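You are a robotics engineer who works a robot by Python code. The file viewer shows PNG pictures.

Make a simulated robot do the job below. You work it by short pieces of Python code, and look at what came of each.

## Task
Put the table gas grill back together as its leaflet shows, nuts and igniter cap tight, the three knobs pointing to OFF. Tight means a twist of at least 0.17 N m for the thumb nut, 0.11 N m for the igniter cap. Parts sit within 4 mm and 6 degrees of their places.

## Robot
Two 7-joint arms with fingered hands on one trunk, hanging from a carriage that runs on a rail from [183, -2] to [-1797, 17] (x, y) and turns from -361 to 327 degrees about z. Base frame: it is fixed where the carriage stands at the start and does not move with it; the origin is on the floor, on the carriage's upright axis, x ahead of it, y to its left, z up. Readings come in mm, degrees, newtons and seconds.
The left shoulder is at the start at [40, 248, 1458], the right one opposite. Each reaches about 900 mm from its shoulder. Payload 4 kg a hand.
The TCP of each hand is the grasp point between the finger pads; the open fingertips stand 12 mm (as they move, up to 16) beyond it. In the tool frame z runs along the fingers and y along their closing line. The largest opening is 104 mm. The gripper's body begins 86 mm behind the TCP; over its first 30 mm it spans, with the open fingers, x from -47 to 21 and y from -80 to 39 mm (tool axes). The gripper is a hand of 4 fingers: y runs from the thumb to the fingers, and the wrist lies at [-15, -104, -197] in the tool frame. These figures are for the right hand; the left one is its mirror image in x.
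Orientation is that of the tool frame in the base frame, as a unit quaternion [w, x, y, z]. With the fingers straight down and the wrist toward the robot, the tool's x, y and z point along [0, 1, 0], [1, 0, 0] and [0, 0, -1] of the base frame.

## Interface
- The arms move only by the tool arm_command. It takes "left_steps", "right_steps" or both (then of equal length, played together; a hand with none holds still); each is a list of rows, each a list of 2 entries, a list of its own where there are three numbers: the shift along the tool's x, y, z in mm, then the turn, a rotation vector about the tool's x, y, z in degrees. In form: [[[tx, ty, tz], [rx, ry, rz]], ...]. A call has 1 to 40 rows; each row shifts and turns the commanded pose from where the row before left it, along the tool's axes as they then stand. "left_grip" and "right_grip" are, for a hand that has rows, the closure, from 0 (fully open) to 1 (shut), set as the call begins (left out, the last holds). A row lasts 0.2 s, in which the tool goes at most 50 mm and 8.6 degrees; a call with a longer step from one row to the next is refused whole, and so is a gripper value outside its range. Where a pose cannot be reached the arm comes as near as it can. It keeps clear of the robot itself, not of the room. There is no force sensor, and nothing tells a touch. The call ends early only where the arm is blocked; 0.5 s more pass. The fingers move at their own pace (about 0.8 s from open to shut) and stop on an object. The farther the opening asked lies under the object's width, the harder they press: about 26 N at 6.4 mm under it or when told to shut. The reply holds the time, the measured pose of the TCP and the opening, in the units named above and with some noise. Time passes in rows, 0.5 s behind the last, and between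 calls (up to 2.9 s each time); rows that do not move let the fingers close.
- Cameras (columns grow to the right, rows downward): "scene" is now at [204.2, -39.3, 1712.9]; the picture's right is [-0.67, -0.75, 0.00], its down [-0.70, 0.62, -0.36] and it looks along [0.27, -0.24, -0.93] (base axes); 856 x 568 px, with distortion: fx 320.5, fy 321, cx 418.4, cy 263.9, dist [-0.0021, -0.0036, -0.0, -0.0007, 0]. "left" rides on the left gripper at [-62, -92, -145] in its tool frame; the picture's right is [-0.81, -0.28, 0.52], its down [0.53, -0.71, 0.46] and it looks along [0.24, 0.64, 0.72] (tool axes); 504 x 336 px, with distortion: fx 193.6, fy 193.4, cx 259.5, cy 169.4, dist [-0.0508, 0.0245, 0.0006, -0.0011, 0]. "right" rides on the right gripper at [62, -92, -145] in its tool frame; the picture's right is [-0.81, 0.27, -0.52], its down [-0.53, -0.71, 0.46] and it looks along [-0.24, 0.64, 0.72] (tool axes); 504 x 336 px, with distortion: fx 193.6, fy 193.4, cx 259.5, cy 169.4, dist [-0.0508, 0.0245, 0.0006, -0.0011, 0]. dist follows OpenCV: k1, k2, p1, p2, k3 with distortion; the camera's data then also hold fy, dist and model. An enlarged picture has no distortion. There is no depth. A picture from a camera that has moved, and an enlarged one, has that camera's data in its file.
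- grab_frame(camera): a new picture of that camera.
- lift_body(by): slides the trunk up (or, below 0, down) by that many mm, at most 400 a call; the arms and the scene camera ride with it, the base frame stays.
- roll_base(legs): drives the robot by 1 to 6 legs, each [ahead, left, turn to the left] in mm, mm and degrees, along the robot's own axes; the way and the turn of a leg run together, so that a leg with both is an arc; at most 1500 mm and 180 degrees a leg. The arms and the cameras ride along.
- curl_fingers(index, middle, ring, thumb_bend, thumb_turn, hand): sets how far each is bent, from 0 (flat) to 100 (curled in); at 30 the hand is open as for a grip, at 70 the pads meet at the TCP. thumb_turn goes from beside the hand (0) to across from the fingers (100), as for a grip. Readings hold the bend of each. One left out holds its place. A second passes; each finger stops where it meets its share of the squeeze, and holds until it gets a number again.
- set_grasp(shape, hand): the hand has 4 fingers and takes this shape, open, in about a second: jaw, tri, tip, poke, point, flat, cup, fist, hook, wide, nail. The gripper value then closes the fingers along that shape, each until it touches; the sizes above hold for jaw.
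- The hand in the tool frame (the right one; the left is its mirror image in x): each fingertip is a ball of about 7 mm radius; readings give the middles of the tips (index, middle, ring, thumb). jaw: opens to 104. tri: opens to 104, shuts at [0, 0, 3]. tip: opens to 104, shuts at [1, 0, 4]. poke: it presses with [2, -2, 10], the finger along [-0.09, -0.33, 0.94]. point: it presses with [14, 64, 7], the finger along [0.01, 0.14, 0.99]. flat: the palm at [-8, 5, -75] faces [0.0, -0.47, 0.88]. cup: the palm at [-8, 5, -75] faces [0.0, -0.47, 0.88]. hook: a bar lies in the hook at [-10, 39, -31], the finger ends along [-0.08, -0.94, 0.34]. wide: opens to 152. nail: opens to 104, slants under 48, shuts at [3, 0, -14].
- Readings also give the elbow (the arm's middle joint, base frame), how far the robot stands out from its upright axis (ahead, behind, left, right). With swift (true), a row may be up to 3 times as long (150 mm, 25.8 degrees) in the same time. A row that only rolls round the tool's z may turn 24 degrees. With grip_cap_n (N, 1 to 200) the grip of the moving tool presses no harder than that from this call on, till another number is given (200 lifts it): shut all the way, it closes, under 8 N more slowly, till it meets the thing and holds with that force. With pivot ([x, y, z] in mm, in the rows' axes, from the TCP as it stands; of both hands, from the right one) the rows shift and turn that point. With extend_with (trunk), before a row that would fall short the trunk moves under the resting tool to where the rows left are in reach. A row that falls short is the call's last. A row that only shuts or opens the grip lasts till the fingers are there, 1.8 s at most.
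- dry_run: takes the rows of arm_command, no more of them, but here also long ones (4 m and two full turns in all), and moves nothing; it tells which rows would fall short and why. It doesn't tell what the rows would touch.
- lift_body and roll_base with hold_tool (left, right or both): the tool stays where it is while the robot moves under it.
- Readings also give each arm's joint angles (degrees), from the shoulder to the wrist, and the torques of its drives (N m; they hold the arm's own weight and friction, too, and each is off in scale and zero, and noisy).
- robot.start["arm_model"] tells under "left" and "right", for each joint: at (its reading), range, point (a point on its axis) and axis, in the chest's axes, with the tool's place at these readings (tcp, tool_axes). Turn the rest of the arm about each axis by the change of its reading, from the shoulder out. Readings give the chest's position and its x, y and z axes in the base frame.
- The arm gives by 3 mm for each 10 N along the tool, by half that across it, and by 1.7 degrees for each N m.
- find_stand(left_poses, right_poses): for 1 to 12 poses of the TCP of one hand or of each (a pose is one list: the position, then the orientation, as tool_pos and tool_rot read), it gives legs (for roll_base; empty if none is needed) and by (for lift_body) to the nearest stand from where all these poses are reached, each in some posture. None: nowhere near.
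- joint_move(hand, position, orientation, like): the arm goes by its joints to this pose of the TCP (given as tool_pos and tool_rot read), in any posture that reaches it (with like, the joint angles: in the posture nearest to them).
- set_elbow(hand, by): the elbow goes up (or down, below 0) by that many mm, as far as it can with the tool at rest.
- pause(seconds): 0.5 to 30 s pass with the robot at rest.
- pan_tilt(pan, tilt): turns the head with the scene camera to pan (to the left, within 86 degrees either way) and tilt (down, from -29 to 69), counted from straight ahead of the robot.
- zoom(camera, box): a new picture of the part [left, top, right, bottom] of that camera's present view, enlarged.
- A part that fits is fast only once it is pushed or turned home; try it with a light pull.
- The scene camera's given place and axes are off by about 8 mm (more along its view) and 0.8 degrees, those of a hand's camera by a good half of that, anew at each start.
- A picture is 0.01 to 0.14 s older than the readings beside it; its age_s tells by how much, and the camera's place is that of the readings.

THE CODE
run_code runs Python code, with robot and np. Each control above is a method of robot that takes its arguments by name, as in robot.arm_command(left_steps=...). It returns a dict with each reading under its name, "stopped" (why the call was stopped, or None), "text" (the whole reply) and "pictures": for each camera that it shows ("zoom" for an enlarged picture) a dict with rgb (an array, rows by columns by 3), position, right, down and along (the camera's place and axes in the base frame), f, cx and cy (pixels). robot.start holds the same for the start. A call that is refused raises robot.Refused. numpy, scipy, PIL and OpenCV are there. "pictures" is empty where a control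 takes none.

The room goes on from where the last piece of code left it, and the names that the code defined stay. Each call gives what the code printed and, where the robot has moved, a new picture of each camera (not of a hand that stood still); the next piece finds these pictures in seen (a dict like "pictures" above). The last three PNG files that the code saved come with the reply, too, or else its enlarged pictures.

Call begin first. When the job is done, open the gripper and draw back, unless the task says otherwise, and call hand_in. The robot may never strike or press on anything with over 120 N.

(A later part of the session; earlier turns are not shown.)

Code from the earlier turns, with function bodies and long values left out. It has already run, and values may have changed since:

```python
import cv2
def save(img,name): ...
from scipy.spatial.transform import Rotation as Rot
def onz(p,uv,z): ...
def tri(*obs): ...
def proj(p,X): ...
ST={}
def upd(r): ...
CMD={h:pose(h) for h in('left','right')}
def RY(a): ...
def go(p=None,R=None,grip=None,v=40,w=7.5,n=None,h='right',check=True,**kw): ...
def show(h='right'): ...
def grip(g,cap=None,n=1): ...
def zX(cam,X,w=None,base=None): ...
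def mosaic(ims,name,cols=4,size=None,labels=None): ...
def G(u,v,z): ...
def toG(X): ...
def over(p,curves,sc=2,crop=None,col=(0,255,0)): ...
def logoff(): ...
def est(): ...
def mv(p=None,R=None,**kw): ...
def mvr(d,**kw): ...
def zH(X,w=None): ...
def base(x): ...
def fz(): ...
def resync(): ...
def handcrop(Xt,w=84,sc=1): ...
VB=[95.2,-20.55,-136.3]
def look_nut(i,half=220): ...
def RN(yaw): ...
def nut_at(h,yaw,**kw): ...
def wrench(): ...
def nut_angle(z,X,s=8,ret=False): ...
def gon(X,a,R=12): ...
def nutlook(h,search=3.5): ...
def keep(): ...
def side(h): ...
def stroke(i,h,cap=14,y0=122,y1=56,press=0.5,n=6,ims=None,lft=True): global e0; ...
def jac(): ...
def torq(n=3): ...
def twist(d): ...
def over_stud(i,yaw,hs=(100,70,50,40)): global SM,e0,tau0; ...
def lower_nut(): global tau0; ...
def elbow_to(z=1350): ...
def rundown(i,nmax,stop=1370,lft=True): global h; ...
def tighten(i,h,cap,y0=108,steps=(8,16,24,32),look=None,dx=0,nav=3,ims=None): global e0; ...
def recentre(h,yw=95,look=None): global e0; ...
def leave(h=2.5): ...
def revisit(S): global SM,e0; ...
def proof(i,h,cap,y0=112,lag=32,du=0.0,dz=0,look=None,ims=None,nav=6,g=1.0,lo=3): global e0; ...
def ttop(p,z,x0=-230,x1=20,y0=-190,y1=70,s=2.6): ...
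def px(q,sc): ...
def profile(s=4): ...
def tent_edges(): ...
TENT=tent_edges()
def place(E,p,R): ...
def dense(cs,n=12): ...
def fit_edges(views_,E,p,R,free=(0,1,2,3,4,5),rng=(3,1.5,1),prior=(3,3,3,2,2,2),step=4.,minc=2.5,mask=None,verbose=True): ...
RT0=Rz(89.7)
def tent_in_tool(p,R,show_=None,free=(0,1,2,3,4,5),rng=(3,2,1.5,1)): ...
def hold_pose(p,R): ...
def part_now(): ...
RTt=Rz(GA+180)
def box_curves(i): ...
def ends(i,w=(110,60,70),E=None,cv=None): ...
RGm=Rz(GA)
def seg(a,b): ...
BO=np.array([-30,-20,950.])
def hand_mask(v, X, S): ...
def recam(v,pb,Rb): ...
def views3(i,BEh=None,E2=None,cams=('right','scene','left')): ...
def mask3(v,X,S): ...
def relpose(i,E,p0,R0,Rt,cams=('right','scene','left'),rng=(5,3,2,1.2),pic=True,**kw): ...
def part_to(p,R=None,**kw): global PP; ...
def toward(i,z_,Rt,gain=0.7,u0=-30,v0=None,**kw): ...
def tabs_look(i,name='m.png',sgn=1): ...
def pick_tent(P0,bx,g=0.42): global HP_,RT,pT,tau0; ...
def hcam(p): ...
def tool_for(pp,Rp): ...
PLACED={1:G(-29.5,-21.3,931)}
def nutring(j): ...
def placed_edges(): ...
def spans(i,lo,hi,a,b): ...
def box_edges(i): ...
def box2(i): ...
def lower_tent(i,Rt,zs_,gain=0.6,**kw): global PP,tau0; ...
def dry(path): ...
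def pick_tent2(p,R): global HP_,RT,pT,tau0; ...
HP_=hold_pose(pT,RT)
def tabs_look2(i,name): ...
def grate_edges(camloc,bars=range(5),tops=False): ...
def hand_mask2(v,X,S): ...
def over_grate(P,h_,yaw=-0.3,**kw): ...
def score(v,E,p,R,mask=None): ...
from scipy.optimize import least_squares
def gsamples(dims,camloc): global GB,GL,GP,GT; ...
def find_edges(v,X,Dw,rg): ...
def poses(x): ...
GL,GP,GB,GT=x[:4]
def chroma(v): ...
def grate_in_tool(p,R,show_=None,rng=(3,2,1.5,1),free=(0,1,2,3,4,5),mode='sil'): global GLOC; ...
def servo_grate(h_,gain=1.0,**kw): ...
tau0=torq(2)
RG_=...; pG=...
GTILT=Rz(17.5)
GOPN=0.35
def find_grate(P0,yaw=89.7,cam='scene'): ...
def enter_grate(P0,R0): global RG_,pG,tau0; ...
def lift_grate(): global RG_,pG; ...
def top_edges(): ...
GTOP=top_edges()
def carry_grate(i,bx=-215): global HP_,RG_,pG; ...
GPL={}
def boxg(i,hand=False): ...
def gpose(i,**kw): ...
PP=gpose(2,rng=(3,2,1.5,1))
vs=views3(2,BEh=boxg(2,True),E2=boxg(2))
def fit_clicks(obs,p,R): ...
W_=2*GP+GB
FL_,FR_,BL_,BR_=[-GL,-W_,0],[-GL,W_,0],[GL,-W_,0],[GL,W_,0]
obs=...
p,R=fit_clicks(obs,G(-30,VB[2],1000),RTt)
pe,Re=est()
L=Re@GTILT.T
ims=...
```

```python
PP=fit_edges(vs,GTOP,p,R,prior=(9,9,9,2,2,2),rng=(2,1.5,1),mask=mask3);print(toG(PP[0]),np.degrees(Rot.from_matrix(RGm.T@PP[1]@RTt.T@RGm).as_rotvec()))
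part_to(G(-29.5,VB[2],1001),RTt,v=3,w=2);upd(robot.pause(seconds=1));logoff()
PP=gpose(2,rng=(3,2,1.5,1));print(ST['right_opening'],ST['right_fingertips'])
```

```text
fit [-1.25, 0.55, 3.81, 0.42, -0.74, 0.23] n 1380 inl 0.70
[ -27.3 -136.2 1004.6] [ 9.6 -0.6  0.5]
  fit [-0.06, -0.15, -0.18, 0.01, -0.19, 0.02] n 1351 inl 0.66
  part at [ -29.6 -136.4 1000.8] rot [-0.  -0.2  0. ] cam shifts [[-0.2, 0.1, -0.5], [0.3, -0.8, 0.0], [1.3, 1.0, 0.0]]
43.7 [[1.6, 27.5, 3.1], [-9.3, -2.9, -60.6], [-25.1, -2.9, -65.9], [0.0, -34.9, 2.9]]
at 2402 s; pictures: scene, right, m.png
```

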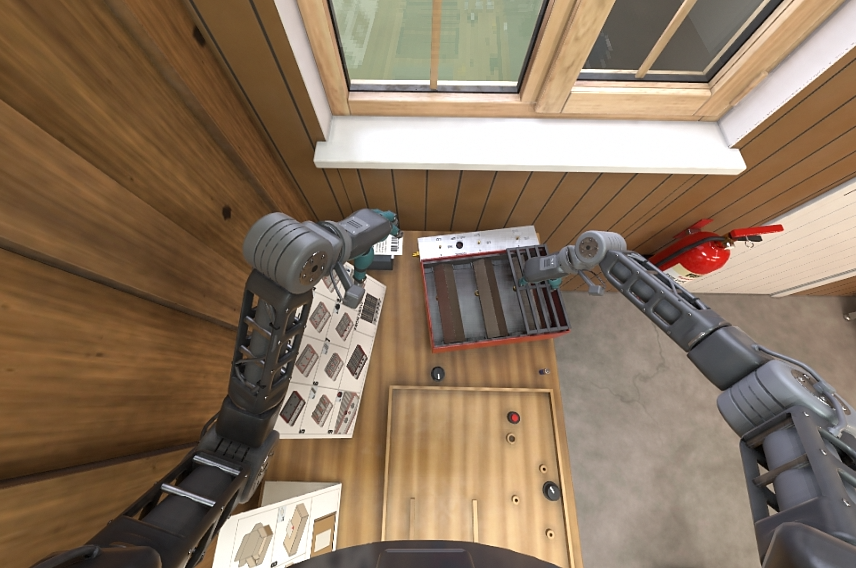

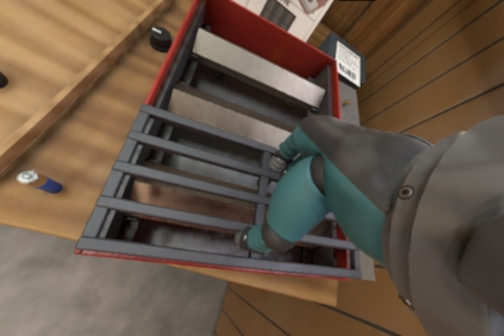

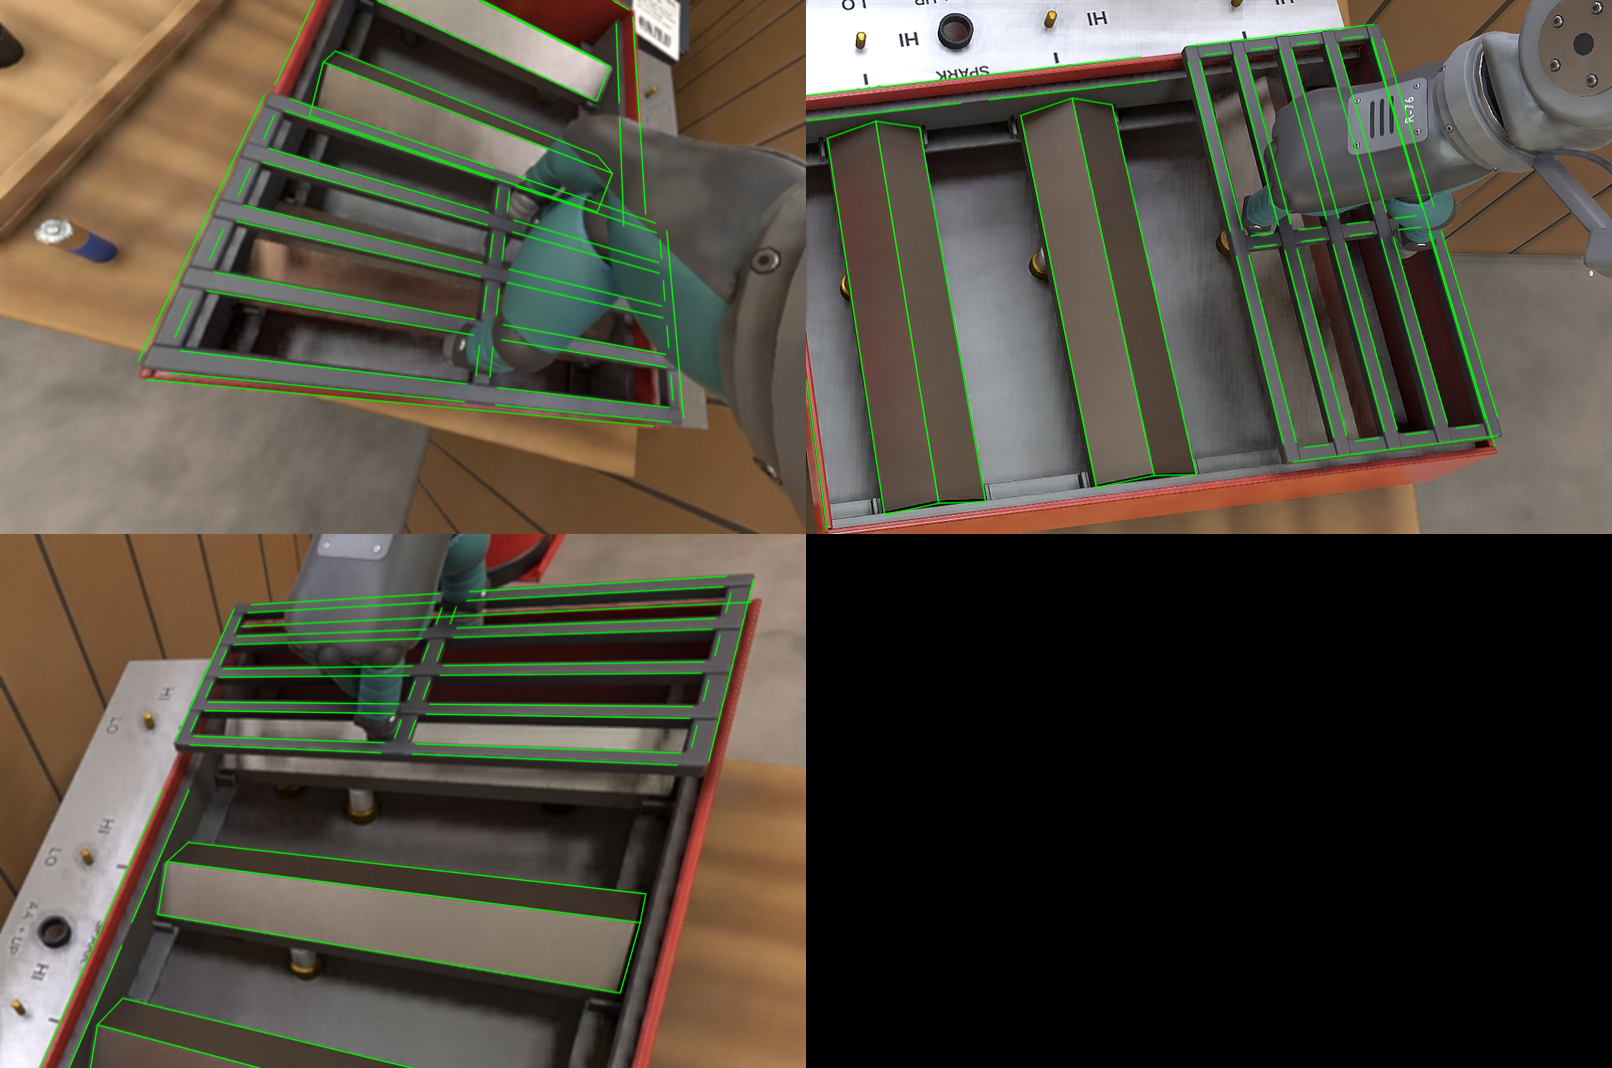

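```python
def lower_grate(i,zs_,v0=None,gain=0.6,thr=5,**kw):
    global PP,tau0
    for z_ in zs_:
        toward(i,z_,RTt,gain=gain,u0=-29.6,v0=v0,v=2.5);f=fz();print('z',z_,'force',f);PP=gpose(i,pic=z_==zs_[-1],rng=(2.5,1.5,1),**kw)
        if f[2]>thr or abs(toG(PP[0])[2]-z_)>3: gpose(i,rng=(1.5,1),**kw);return False
        if z_>989: tau0=torq(2)
    return True
tau0=torq(2)
print(lower_grate(2,(995,991,989,986,983,980,977.5,975.5)))
```

```text
z 995 force [-0.2 -0.2 -0.1]
  fit [-0.7, 1.37, 0.18, -0.11, 0.44, -0.64] n 1362 inl 0.66
  part at [ -30.1 -134.9  995.2] rot [-0.1  0.4 -0.6] cam shifts [[0.4, -0.4, -0.2], [0.3, -0.7, 0.0], [1.1, 1.0, 0.0]]
z 991 force [0.4 0.1 0.5]
  fit [0.01, -0.57, 0.48, -0.09, -0.28, 0.2] n 1355 inl 0.68
  part at [ -29.9 -136.3  991.5] rot [-0.2 -0.1 -0.1] cam shifts [[0.5, 0.6, -0.2], [0.4, -0.7, 0.0], [1.3, 1.1, 0.0]]
z 989 force [-0.4  0.2  1.5]
  fit [0.87, 1.18, -0.49, -0.13, 0.24, 0.29] n 1338 inl 0.70
  part at [ -28.7 -135.3  988.5] rot [-0.2  0.2  0.3] cam shifts [[-0.8, -0.1, -0.2], [0.3, -0.8, 0.0], [1.2, 1.1, 0.0]]
z 986 force [-0.3  0.6  0.4]
  fit [-0.53, -0.52, -1.16, 1.18, -0.38, -0.45] n 1105 inl 0.57
  part at [ -29.8 -136.3  984.8] rot [ 1.  -0.5 -0.3] cam shifts [[-0.4, 0.0, -0.7], [0.3, -0.7, 0.0], [1.5, 1.2, 0.0]]
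z 983 force [1.1 1.5 0.8]
  fit [-1.59, 0.3, 0.97, 1.44, 0.16, 0.76] n 1153 inl 0.57
  part at [ -31.2 -135.8  984. ] rot [ 1.9 -0.2  0.6] cam shifts [[1.1, 0.4, -2.3], [0.4, -0.7, 0.0], [1.5, 1.1, 0.0]]
z 980 force [ 5.9  2.4 -0.7]
  fit [-0.16, 0.85, 2.81, 2.95, -1.08, 1.15] n 1346 inl 0.57
  part at [ -30.3 -135.2  982.8] rot [ 3.5 -1.6  1.4] cam shifts [[-2.7, 0.3, -3.9], [0.4, -0.8, 0.0], [1.1, 1.0, 0.0]]
z 977.5 force [-3.2  2.9  8.3]
  fit [-0.8, 0.02, 1.97, 0.81, 1.33, -0.76] n 1341 inl 0.69
  part at [ -30.7 -135.7  979.5] rot [ 2.4  0.6 -0.2] cam shifts [[-0.7, 0.1, -2.4], [0.4, -1.0, 0.0], [1.2, 0.8, 0.0]]
  fit [-0.37, -0.01, 0.14, 0.07, -0.08, 0.06] n 1335 inl 0.69
  part at [ -31.  -135.7  979.6] rot [ 2.4  0.5 -0.2] cam shifts [[-0.8, 0.1, -2.4], [0.4, -1.0, 0.0], [1.2, 0.8, 0.0]]
False
at 2409 s; pictures: scene, right, m.png
```

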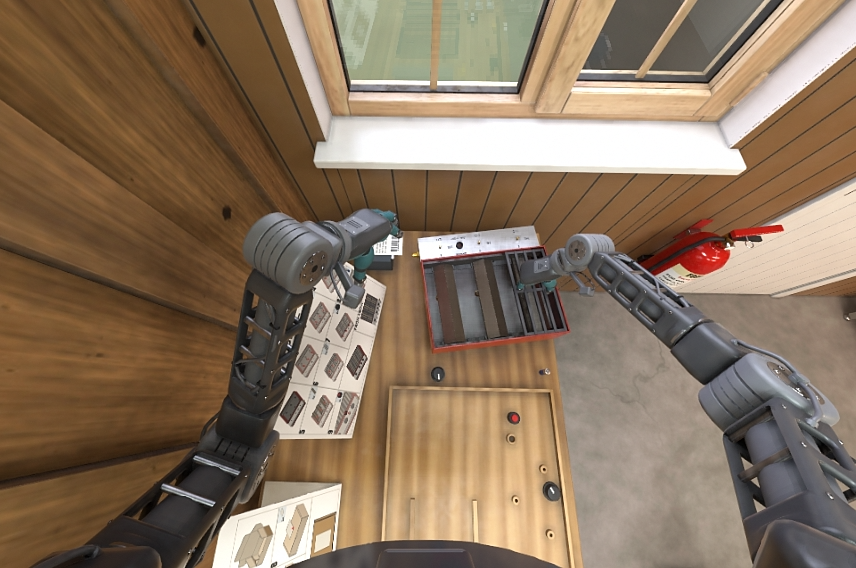

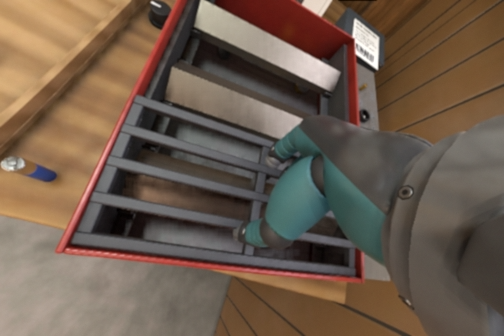

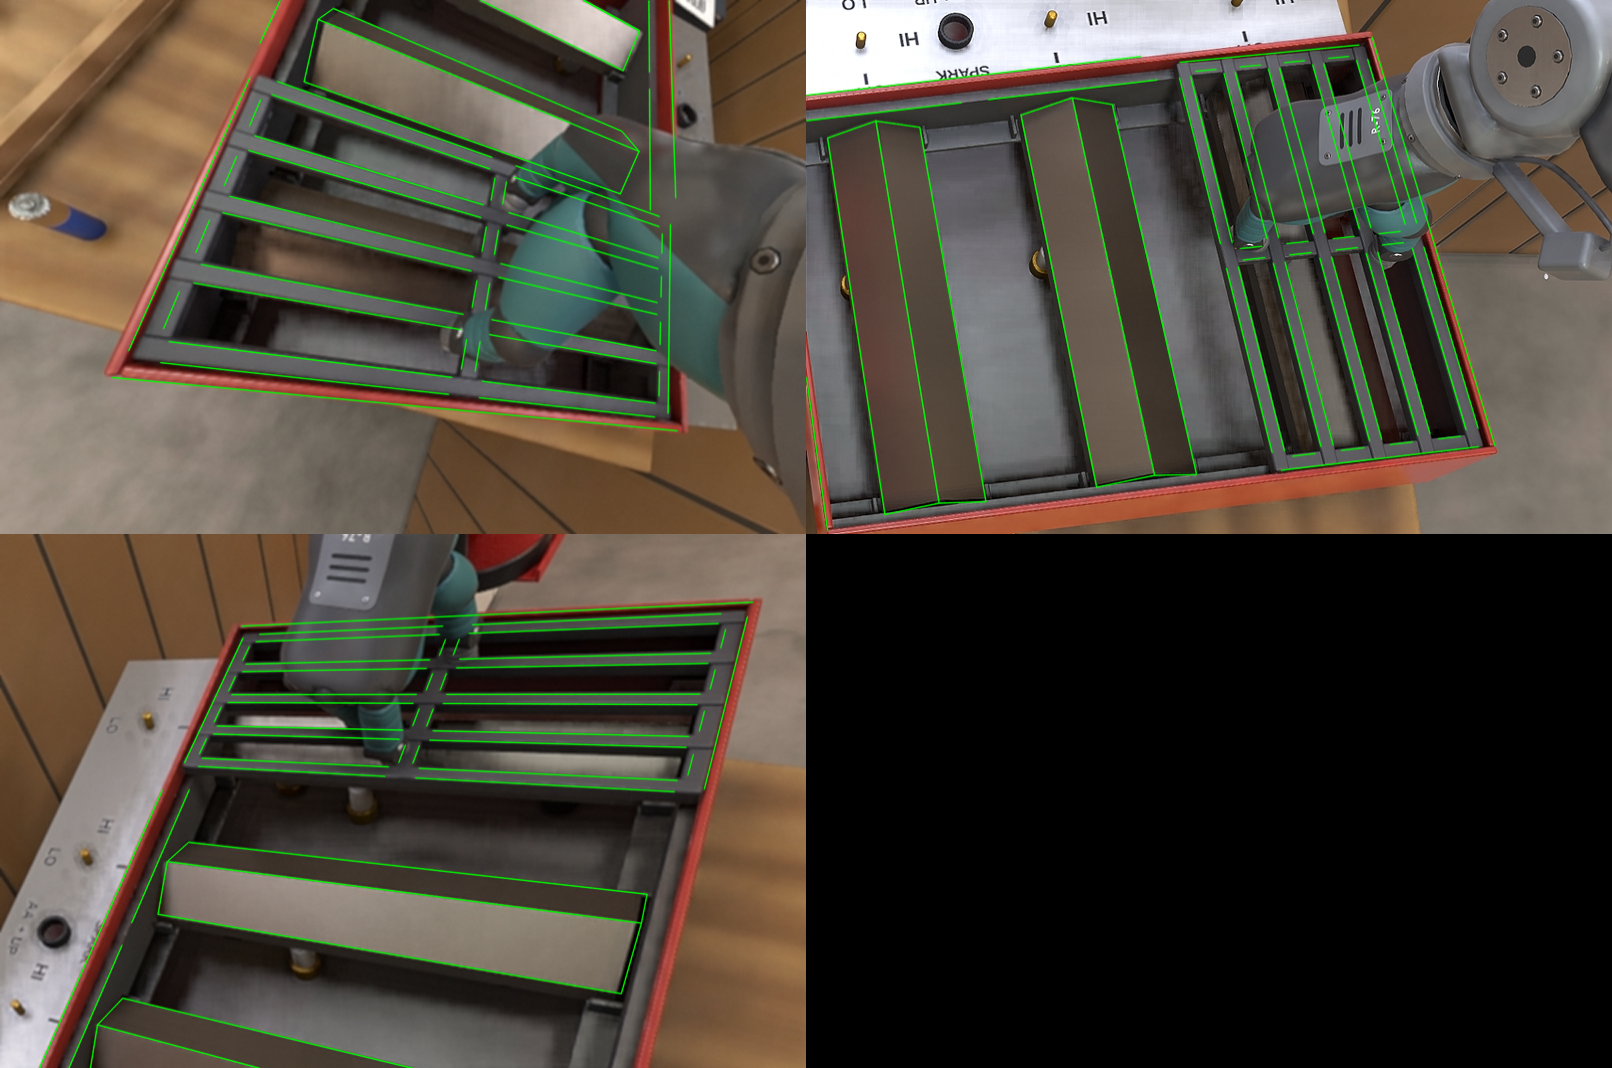

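```python
def gcheck(i,pic=False):
    global PP
    PP=gpose(i,pic=pic,rng=(3,2,1.2))
grip(0.5,n=3);print(ST['right_opening'],ST['right_fingertips'],fz());PP=(G(-30,VB[2],978),RTt);gcheck(2)
pe,Re=est();up=-Re[:,2]
for g_,dz in((0.5,3),(0.45,3),(0.41,3),(0.38,3)):
    grip(g_,n=2);go(CMD['right'][0]+[0,0,dz],v=1.5);logoff();print(g_,ST['right_opening'],np.array(ST['right_fingertips'])[[0,3]].tolist(),fz());gcheck(2,g_==0.38)
```

```text
47.2 [[1.2, 28.7, 2.5], [-8.5, -3.9, -52.1], [-25.6, -7.0, -59.7], [-0.5, -32.9, 2.8]] [-1.4  2.3  8.9]
  fit [-0.89, 1.76, -1.58, 0.08, -0.19, 0.17] n 1327 inl 0.64
  part at [ -30.6 -134.4  976.4] rot [ 0.1 -0.2  0.2] cam shifts [[-0.7, -0.6, -0.9], [0.5, -0.7, 0.0], [1.2, 1.0, 0.0]]
0.5 52.4 [[0.1, 33.5, 4.9], [0.6, -32.4, 3.0]] [-0.6  0.7  3.6]
  fit [0.1, -1.2, -0.26, 0.06, 0.07, -0.1] n 1348 inl 0.66
  part at [ -30.7 -135.6  976.2] rot [ 0.1 -0.1  0.1] cam shifts [[-0.9, 1.2, 1.1], [0.3, -0.8, 0.0], [1.1, 1.2, 0.0]]
0.45 58.9 [[-0.8, 37.1, 3.4], [1.8, -35.8, 3.0]] [-1.9  1.2  6.7]
  fit [-0.39, -0.14, 0.1, 0.06, -0.14, 0.07] n 1336 inl 0.65
  part at [ -31.1 -135.7  976.3] rot [ 0.2 -0.3  0.1] cam shifts [[-0.5, 0.4, 0.3], [0.4, -0.7, 0.0], [1.4, 1.1, 0.0]]
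0.41 62.1 [[0.5, 38.8, 3.9], [-0.2, -37.3, 3.0]] [-0.6  2.   5.9]
  fit [0.04, -0.81, -0.2, 0.03, 0.05, 0.05] n 1348 inl 0.65
  part at [ -31.2 -136.5  976.1] rot [ 0.2 -0.2  0.2] cam shifts [[-0.4, 0.1, -0.3], [0.4, -0.7, 0.0], [1.4, 1.2, 0.0]]
0.38 66.1 [[-0.5, 40.4, 3.8], [0.0, -39.8, 2.7]] [-0.5  0.4  5.1]
  fit [0.03, -0.02, -0.02, -0.08, -0.09, 0.02] n 1346 inl 0.60
  part at [ -31.1 -136.6  976. ] rot [ 0.1 -0.3  0.2] cam shifts [[0.2, 0.5, 0.7], [0.4, -0.9, 0.0], [1.3, 1.2, 0.0]]
at 2418 s; pictures: scene, right, m.png
```

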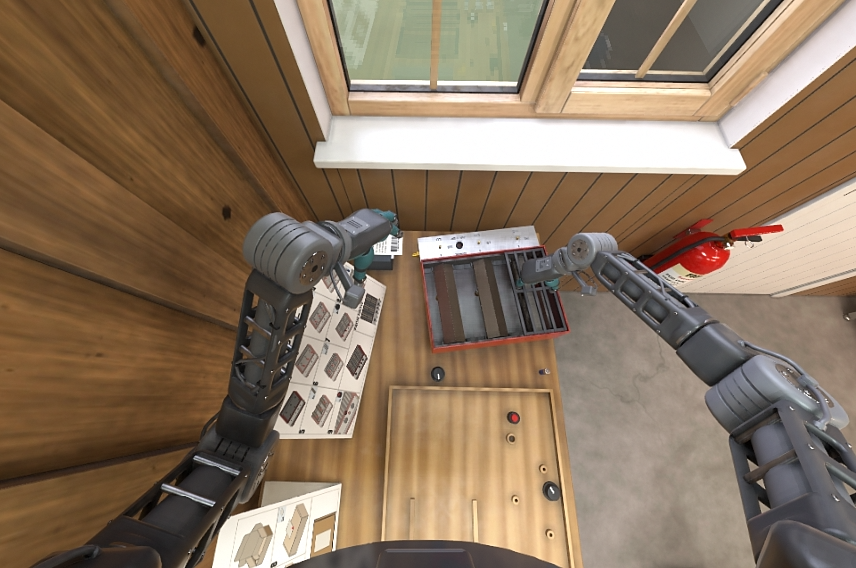

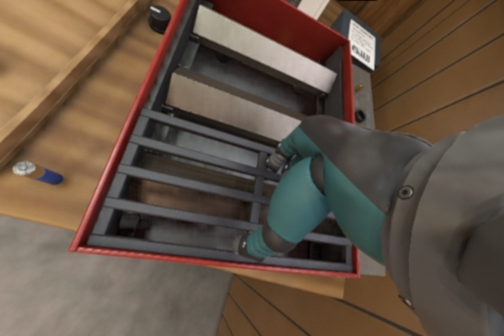

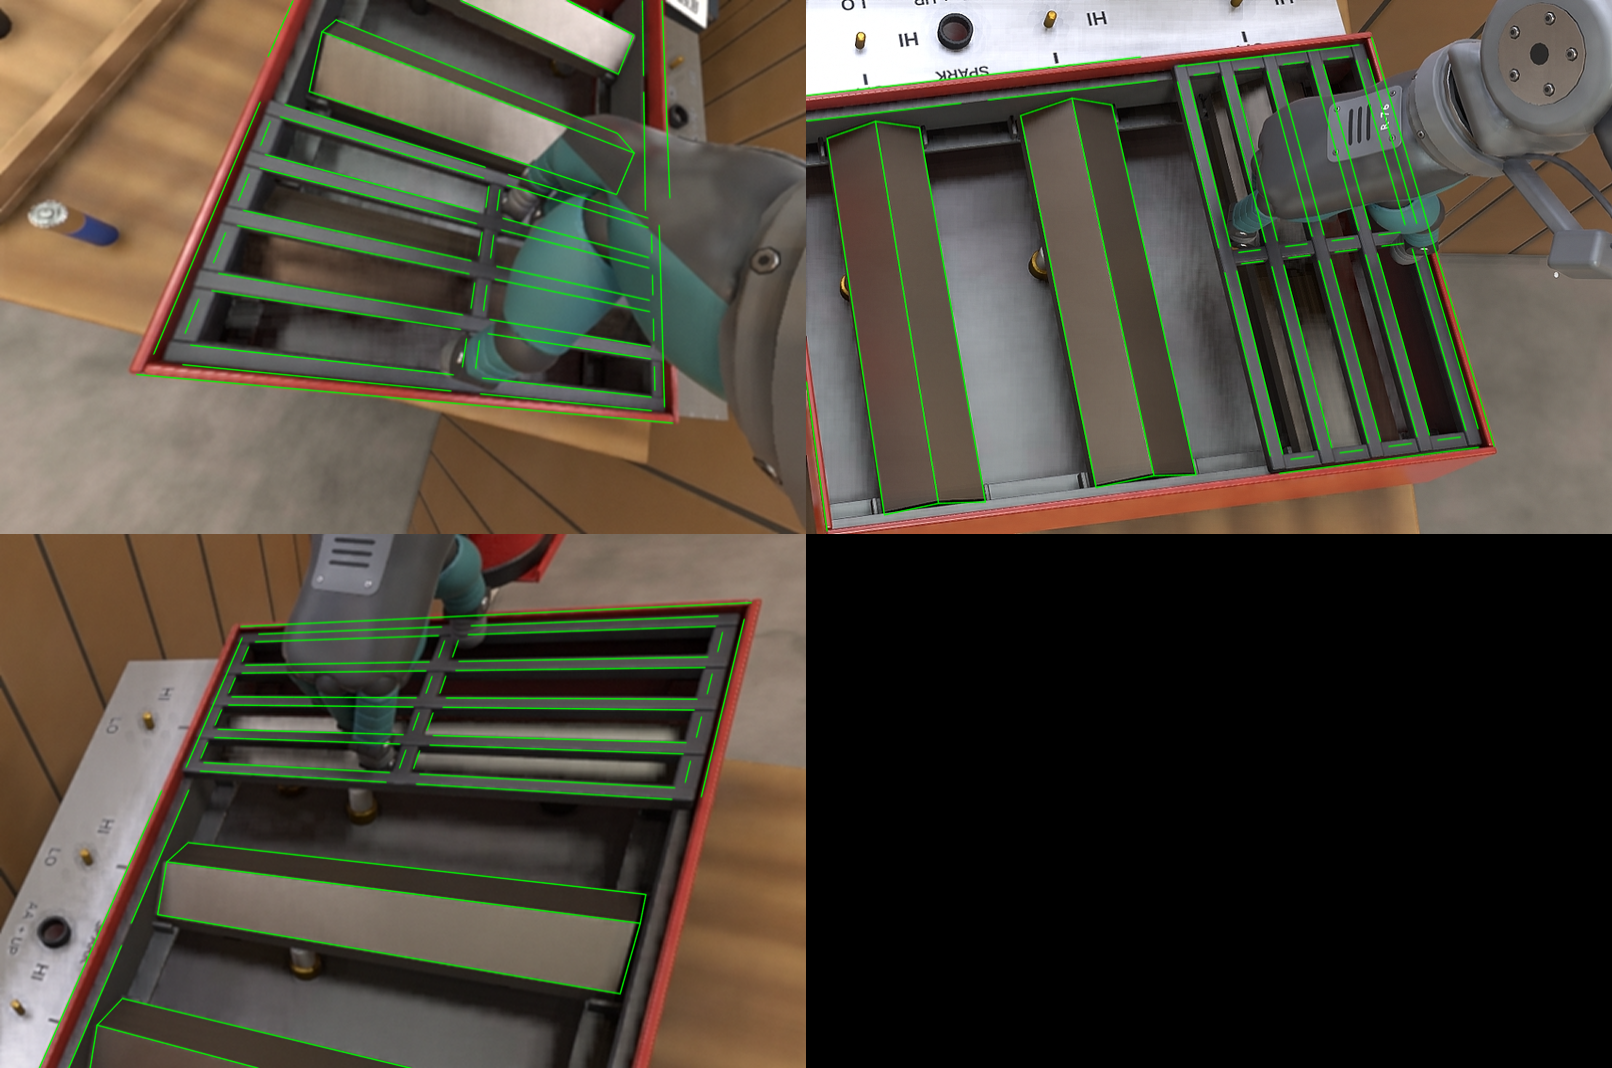

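```python
def leave_grate(i):
    global PP
    for k in range(2): go(CMD['right'][0]+[0,0,5],v=2);logoff()
    go(CMD['right'][0]+[0,0,20],v=7);resync();gcheck(i);GPL[i]=PP[0].copy()
    mv(np.r_[CMD['right'][0][:2],1060],v=20)
leave_grate(2)
mv([220,-200,1060],RY(70),v=30);mv([200,-200,1060],RY(-17.5));grip(0.5,n=2);grip(GOPN,n=3)
base(-810);elbow_to(1340);resync()
GOFF=np.array([-0.3,0.2,-1.8])
p0_,R0_=find_grate(np.array([-428.5,-52.5,882.]),89.7);enter_grate(p0_,R0_)
```

```text
fit [-0.44, 0.36, 0.05, -0.19, 0.97, -0.59] n 890 inl 0.42
  part at [ -31.5 -136.1  976.1] rot [ 0.   0.7 -0.4] cam shifts [[-0.1, 0.0, -0.5], [0.3, -0.8, 0.0], [1.4, 1.1, 0.0]]
base [-797.5    6.6 1559.3] hd 1.35 [526.0, 94.0, 348.0, 508.0]
elbow [-678.8, -462.6, 1335.9] None
  fit [0.54, 0.9, 0.0, 0.0, 0.0, -0.07] n 538 inl 0.97
scene [-428.   -51.6  882. ] 89.63055876804623
  ! tracking error [-3.6 -1.8  2.1] at [-428.2  -51.3 1030.2]
  fit [-0.01, 0.01, 0.04, -0.01, 0.03, 0.0] n 357 inl 0.98
  grate in level tool frame [-2.5  0.  30.2] long axis [-0.0, 1.1] up [1.1, 0.3]
  fit [0.08, 0.3, -0.21, 0.03, -0.0, 0.02] n 352 inl 0.98
  grate in level tool frame [-0.3  0.3 19.6] long axis [-0.0, 1.1] up [1.1, 0.2]
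  fit [0.9, 0.63, -0.4, 0.06, -0.04, -0.04] n 348 inl 0.99
  grate in level tool frame [-0.2  0.4 14.5] long axis [-0.0, 1.1] up [1.1, 0.2]
13 [ 0.5 -0.2 -0.3]
  fit [0.1, 0.18, 0.06, 0.02, 0.02, -0.08] n 348 inl 0.98
  grate in level tool frame [-0.2  0.2 10.9] long axis [0.0, 1.2] up [1.2, 0.2]
10 [ 0.  -0.3  0.7]
  fit [-0.04, 0.18, -0.15, -0.01, -0.02, 0.01] n 346 inl 0.98
  grate in level tool frame [-0.2  0.3  8.3] long axis [0.0, 1.2] up [1.2, 0.2]
7 [ 0.1 -0.1  0.5]
  fit [0.91, 0.4, 0.64, 0.02, -0.02, 0.0] n 341 inl 0.99
  grate in level tool frame [0.2 1.4 4.4] long axis [-0.0, 1.2] up [1.2, 0.1]
4 [-0.8 -0.4  1.4]
  fit [-0.42, -0.13, -0.02, 0.02, -0.02, 0.01] n 341 inl 0.99
  grate in level tool frame [0.  0.4 2.3] long axis [-0.0, 1.2] up [1.2, 0.1]
2 [ 0.1 -0.  -0.9]
  fit [-0.4, 0.08, -0.2, 0.01, 0.02, -0.01] n 342 inl 0.98
  grate in level tool frame [0.  0.2 0.2] long axis [-0.0, 1.2] up [1.2, 0.2]
0 [-2.9 -0.5  2.8]
  fit [-0.14, -0.21, -0.74, 0.02, 0.04, 0.0] n 341 inl 0.99
  grate in level tool frame [-0.1  0.2 -0.8] long axis [-0.0, 1.2] up [1.2, 0.2]
[[-0.4, 40.5, 4.0], [-8.7, -3.8, -46.9], [-25.3, -8.4, -56.2], [-0.1, -42.5, 3.0]]
at 2447 s; pictures: scene, right, left, m.png
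```

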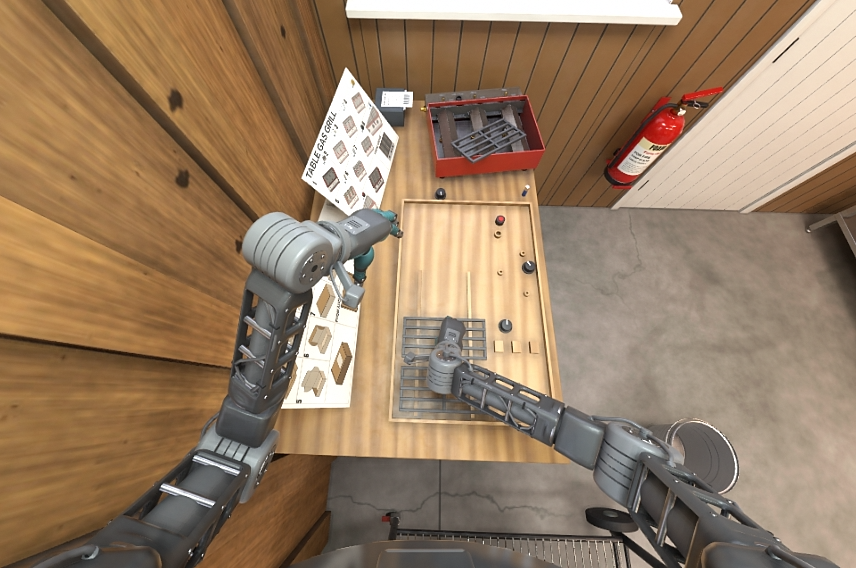

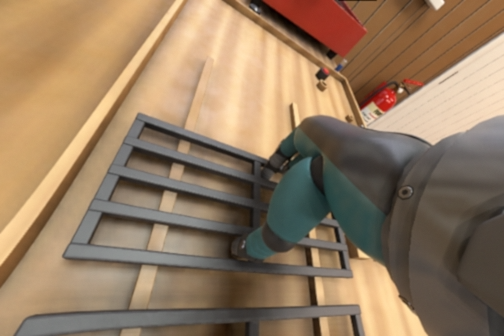

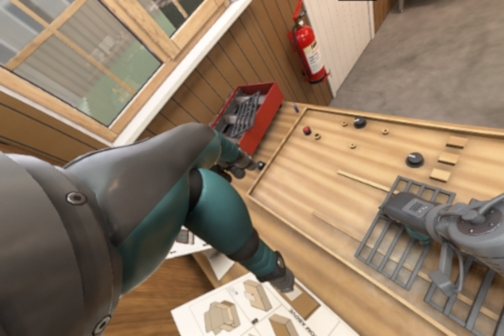

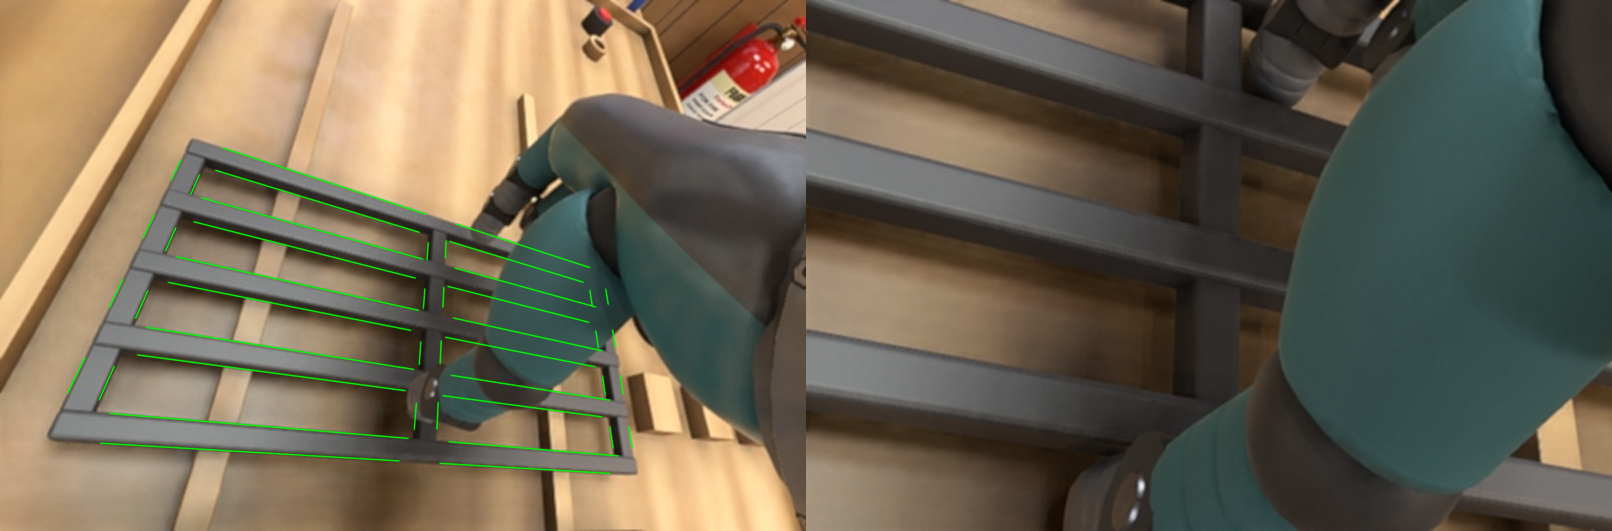

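```python
for k in range(3):
    go(CMD['right'][0]+[0,0,5],v=2);logoff();pG,RG_=grate_in_tool(pG,RG_)
print(pG)
resync();mvr([0,0,30],v=10);mv([-428,-60,1060],v=25);mv([-400,-300,1080],RY(0))
base(-215)
v=zX('scene',G(-30,-20,950),175);v2=zX('left',G(-30,-20,950),195);v3=zH(G(-30,-20,950),330)
save(over(v,[],1.5),'a.png');save(over(v2,[],2.4),'b.png');save(over(v3,[],2.4),'c.png')
```

```text
fit [0.13, -0.25, 0.71, 0.0, -0.06, -0.04] n 341 inl 0.99
  grate in level tool frame [-0.5  0.3  3.4] long axis [-0.0, 1.2] up [1.2, 0.1]
  fit [1.62, -0.8, 1.14, -0.02, -0.05, -0.54] n 341 inl 0.99
  grate in level tool frame [-1.4  1.9  7. ] long axis [0.5, 1.2] up [1.2, 0.1]
  fit [-1.48, -0.24, -2.01, 0.09, 0.15, 0.05] n 349 inl 0.98
  grate in level tool frame [-1.8  0.5 14.5] long axis [0.5, 1.1] up [1.1, 0.2]
[-426.   -53.3  883.7]
base [-225.9    2.2 1560.3] hd 0.12 [526.0, 94.0, 348.0, 629.0]
at 2459 s; pictures: scene, right, left, a.png, b.png, c.png
```

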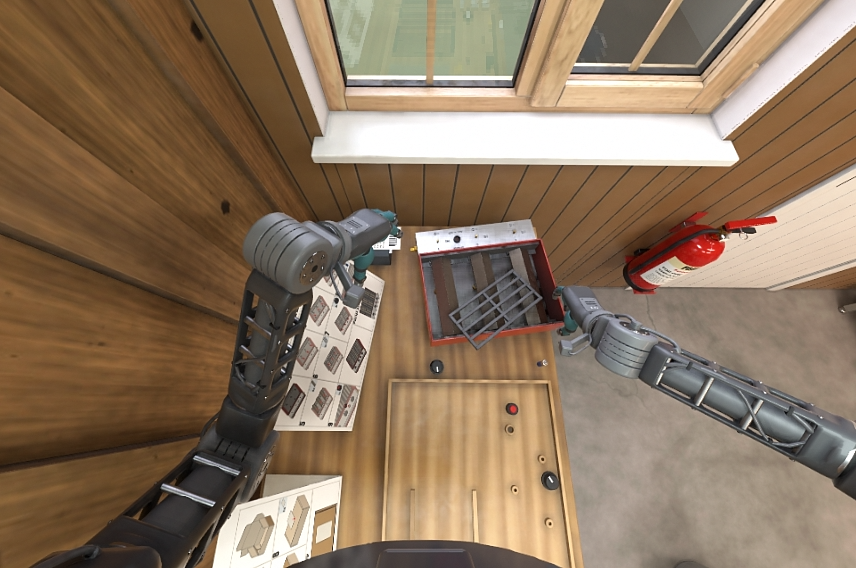

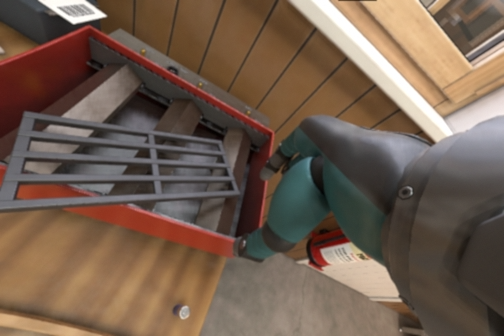

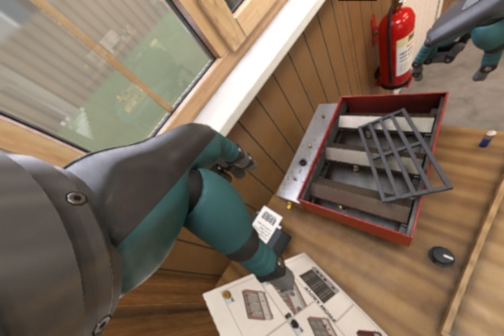

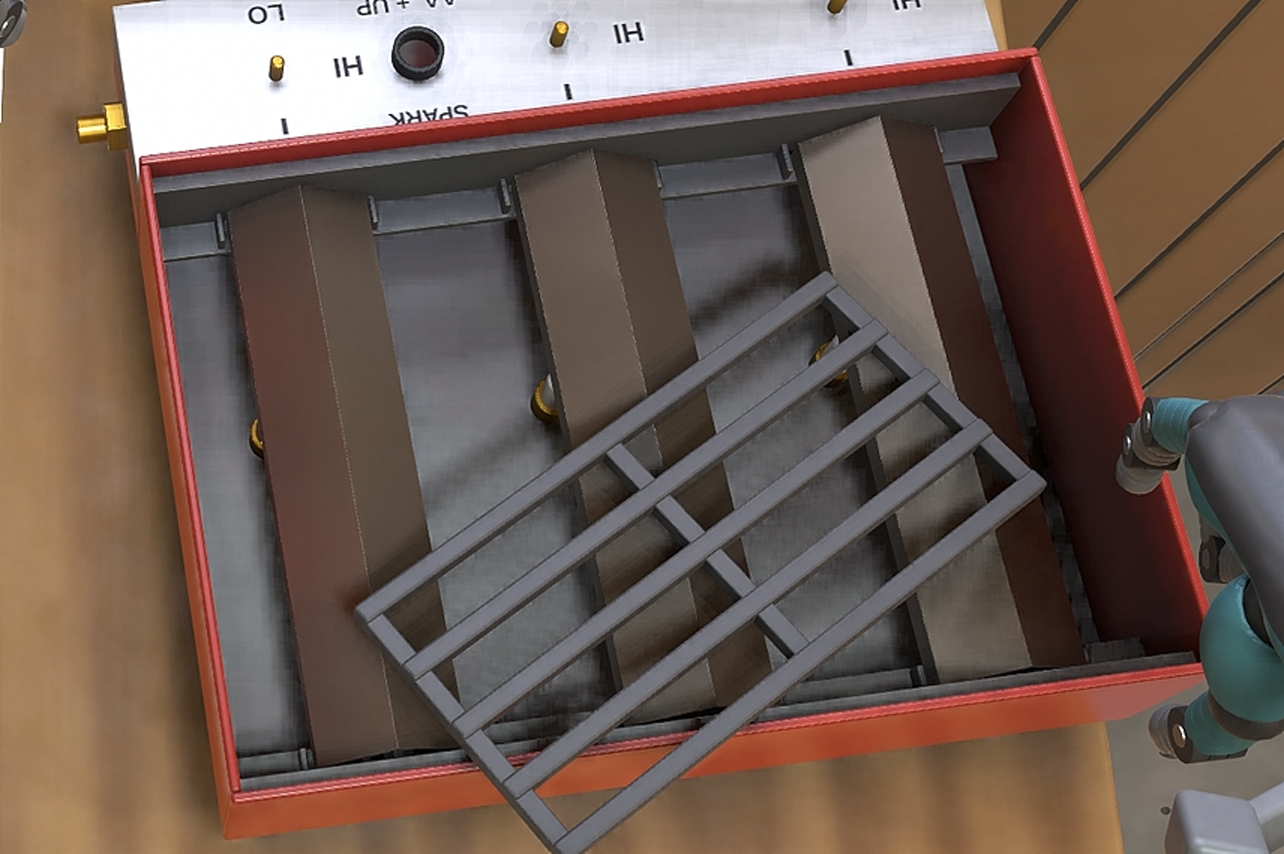

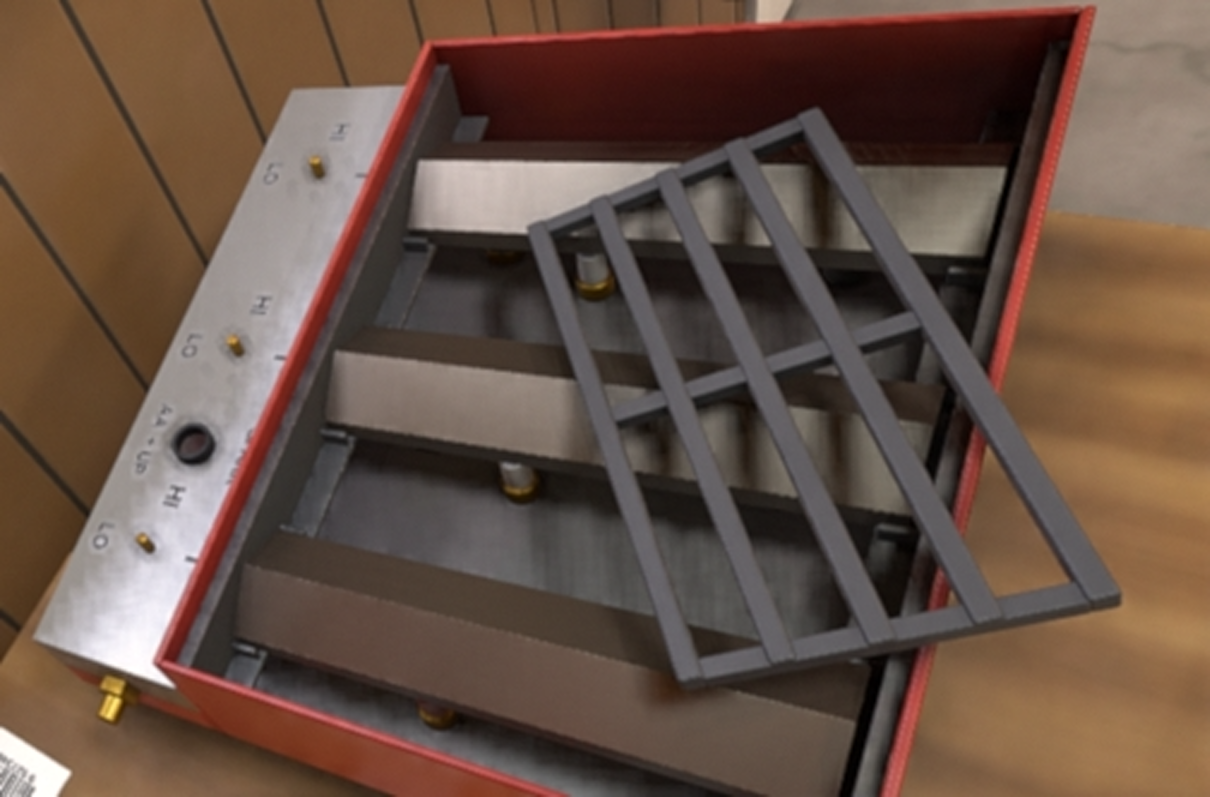

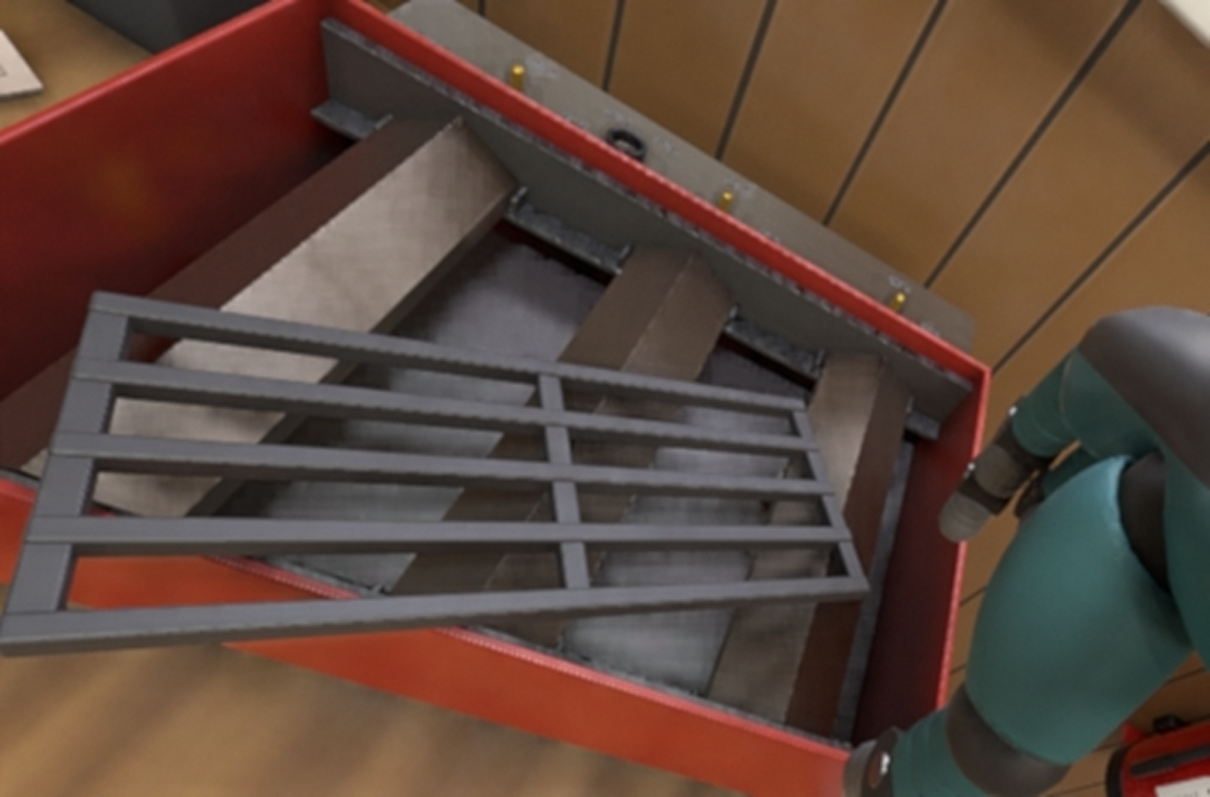

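```python
GPL.clear()
show(); print(ST['right_fingertips'], ST['chest position'])
sc_=[(356,609),(828,271),(1047,484)]; lf_=[(680,683),(528,227),(817,107),(1121,597)]; hd_=[(92,294),(803,398),(868,590),(0,640)]
for vv,cl,s in((v,sc_,1.5),(v2,lf_,2.4),(v3,hd_,2.4)):
    print([np.round(toG(onz(vv,px(q,s),975)),0).tolist() for q in cl])
for k in range(4):
    ob=[(v2,px(lf_[k],2.4)),(v3,px(hd_[k],2.4))]+([(v,px(sc_[k],1.5))] if k<3 else [])
    X,r=tri(*ob);print(k,toG(X),r)
```

```text
t 2458.6 pos [ 167.5 -313.8 1081.5] yaw -1.3 err [0. 0. 0.] [0.0, 0.0, 0.0] open 69.1 q [10.9, 74.1, -56.7, 121.7, 8.2, -47.3, 76.7] elb [-145.8, -550.5, 1451.8]
[[-0.1, 41.3, 4.4], [-8.8, -3.6, -46.1], [-24.9, -6.2, -54.7], [0.3, -41.1, 2.7]] [-225.9, 2.2, 1560.3]
[[-90.0, 102.0, 975.0], [14.0, -97.0, 975.0], [-79.0, -156.0, 975.0]]
[[-91.0, 102.0, 975.0], [15.0, -88.0, 975.0], [-76.0, -157.0, 975.0], [-191.0, 39.0, 975.0]]
[[-88.0, 105.0, 975.0], [7.0, -102.0, 975.0], [-78.0, -158.0, 975.0], [-183.0, 57.0, 975.0]]
0 [-90.6 102.8 978.3] [0.8 1.2 0.4]
1 [  21.1 -103.6  957.4] [1.2 2.1 1.4]
2 [ -76.9 -157.5  973.4] [1.2 0.7 1.6]
3 [-187.7   48.   995. ] [1.6 1.6]
at 2459 s; pictures: none, as the robot has not moved
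```

```python
C=np.array([G(-90.6,102.8,978.3),G(21.1,-103.6,957.4),G(-76.9,-157.5,973.4),G(-187.7,48,995)])
ex=(C[0]+C[3]-C[1]-C[2]);ex/=np.linalg.norm(ex);ey=(C[2]+C[3]-C[0]-C[1]);ey-=ex*(ey@ex);ey/=np.linalg.norm(ey);ez=np.cross(ex,ey)
Rg=np.c_[ex,ey,ez];pg=C.mean(0);print(pg,np.round(Rg,3).tolist())
mods=[[GL,-56.9,0],[-GL,-56.9,0],[-GL,56.9,0],[GL,56.9,0]]
obs=[(vv,mods[k],px(cl[k],s)) for vv,cl,s in((v,sc_,1.5),(v2,lf_,2.4),(v3,hd_,2.4)) for k in range(len(cl))]
pg,Rg=fit_clicks(obs,pg,Rg);print(pg,np.round(Rg,3).tolist())
def three(pg):
    a=zX('scene',pg,200);b=zX('left',pg,170);c=hcam(robot.zoom(camera='right',box=[0,56,420,336])['pictures']['zoom']);return [a,b,c]
vs=three(pg);ims=[]
for vv in vs:
    p_,R_=fit_edges([vv],GTOP,pg,Rg,prior=(6,6,6,2,2,2),rng=(4,3,2,1.5,1),mask=hand_mask2 if vv is vs[2] else None);print(p_,np.round(np.degrees(R_[:,2]),1).tolist(),np.degrees(np.arctan2(R_[1,0],R_[0,0])))
    ims.append(cv2.resize(over(vv,dense(place(GTOP,p_,R_),4),1.6 if vv is not vs[0] else .942),(806,534)))
mosaic(ims,'m.png',2)
```

```text
[ 211.8 -198.8  976. ] [[-0.59, -0.79, 0.17], [0.803, -0.596, 0.014], [0.09, 0.145, 0.985]]
rms 1.73
[ 212.5 -199.9  973.6] [[-0.593, -0.788, 0.168], [0.8, -0.6, 0.005], [0.097, 0.137, 0.986]]
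  fit [-1.33, 1.81, 1.94, 0.96, 0.45, -0.13] n 602 inl 0.95
[ 211.2 -198.1  975.6] [10.1, -0.7, 56.4] 126.43682550093915
  fit [-1.33, 2.99, 5.51, 0.26, 0.48, 0.22] n 598 inl 0.59
[ 211.2 -196.9  979.2] [10.1, 0.1, 56.4] 126.74014619183255
  fit [0.83, 0.84, 1.6, -0.13, -0.28, -0.34] n 589 inl 0.90
[ 213.4 -199.1  975.2] [9.3, 0.4, 56.5] 126.2160392735725
at 2459 s; pictures: m.png
```

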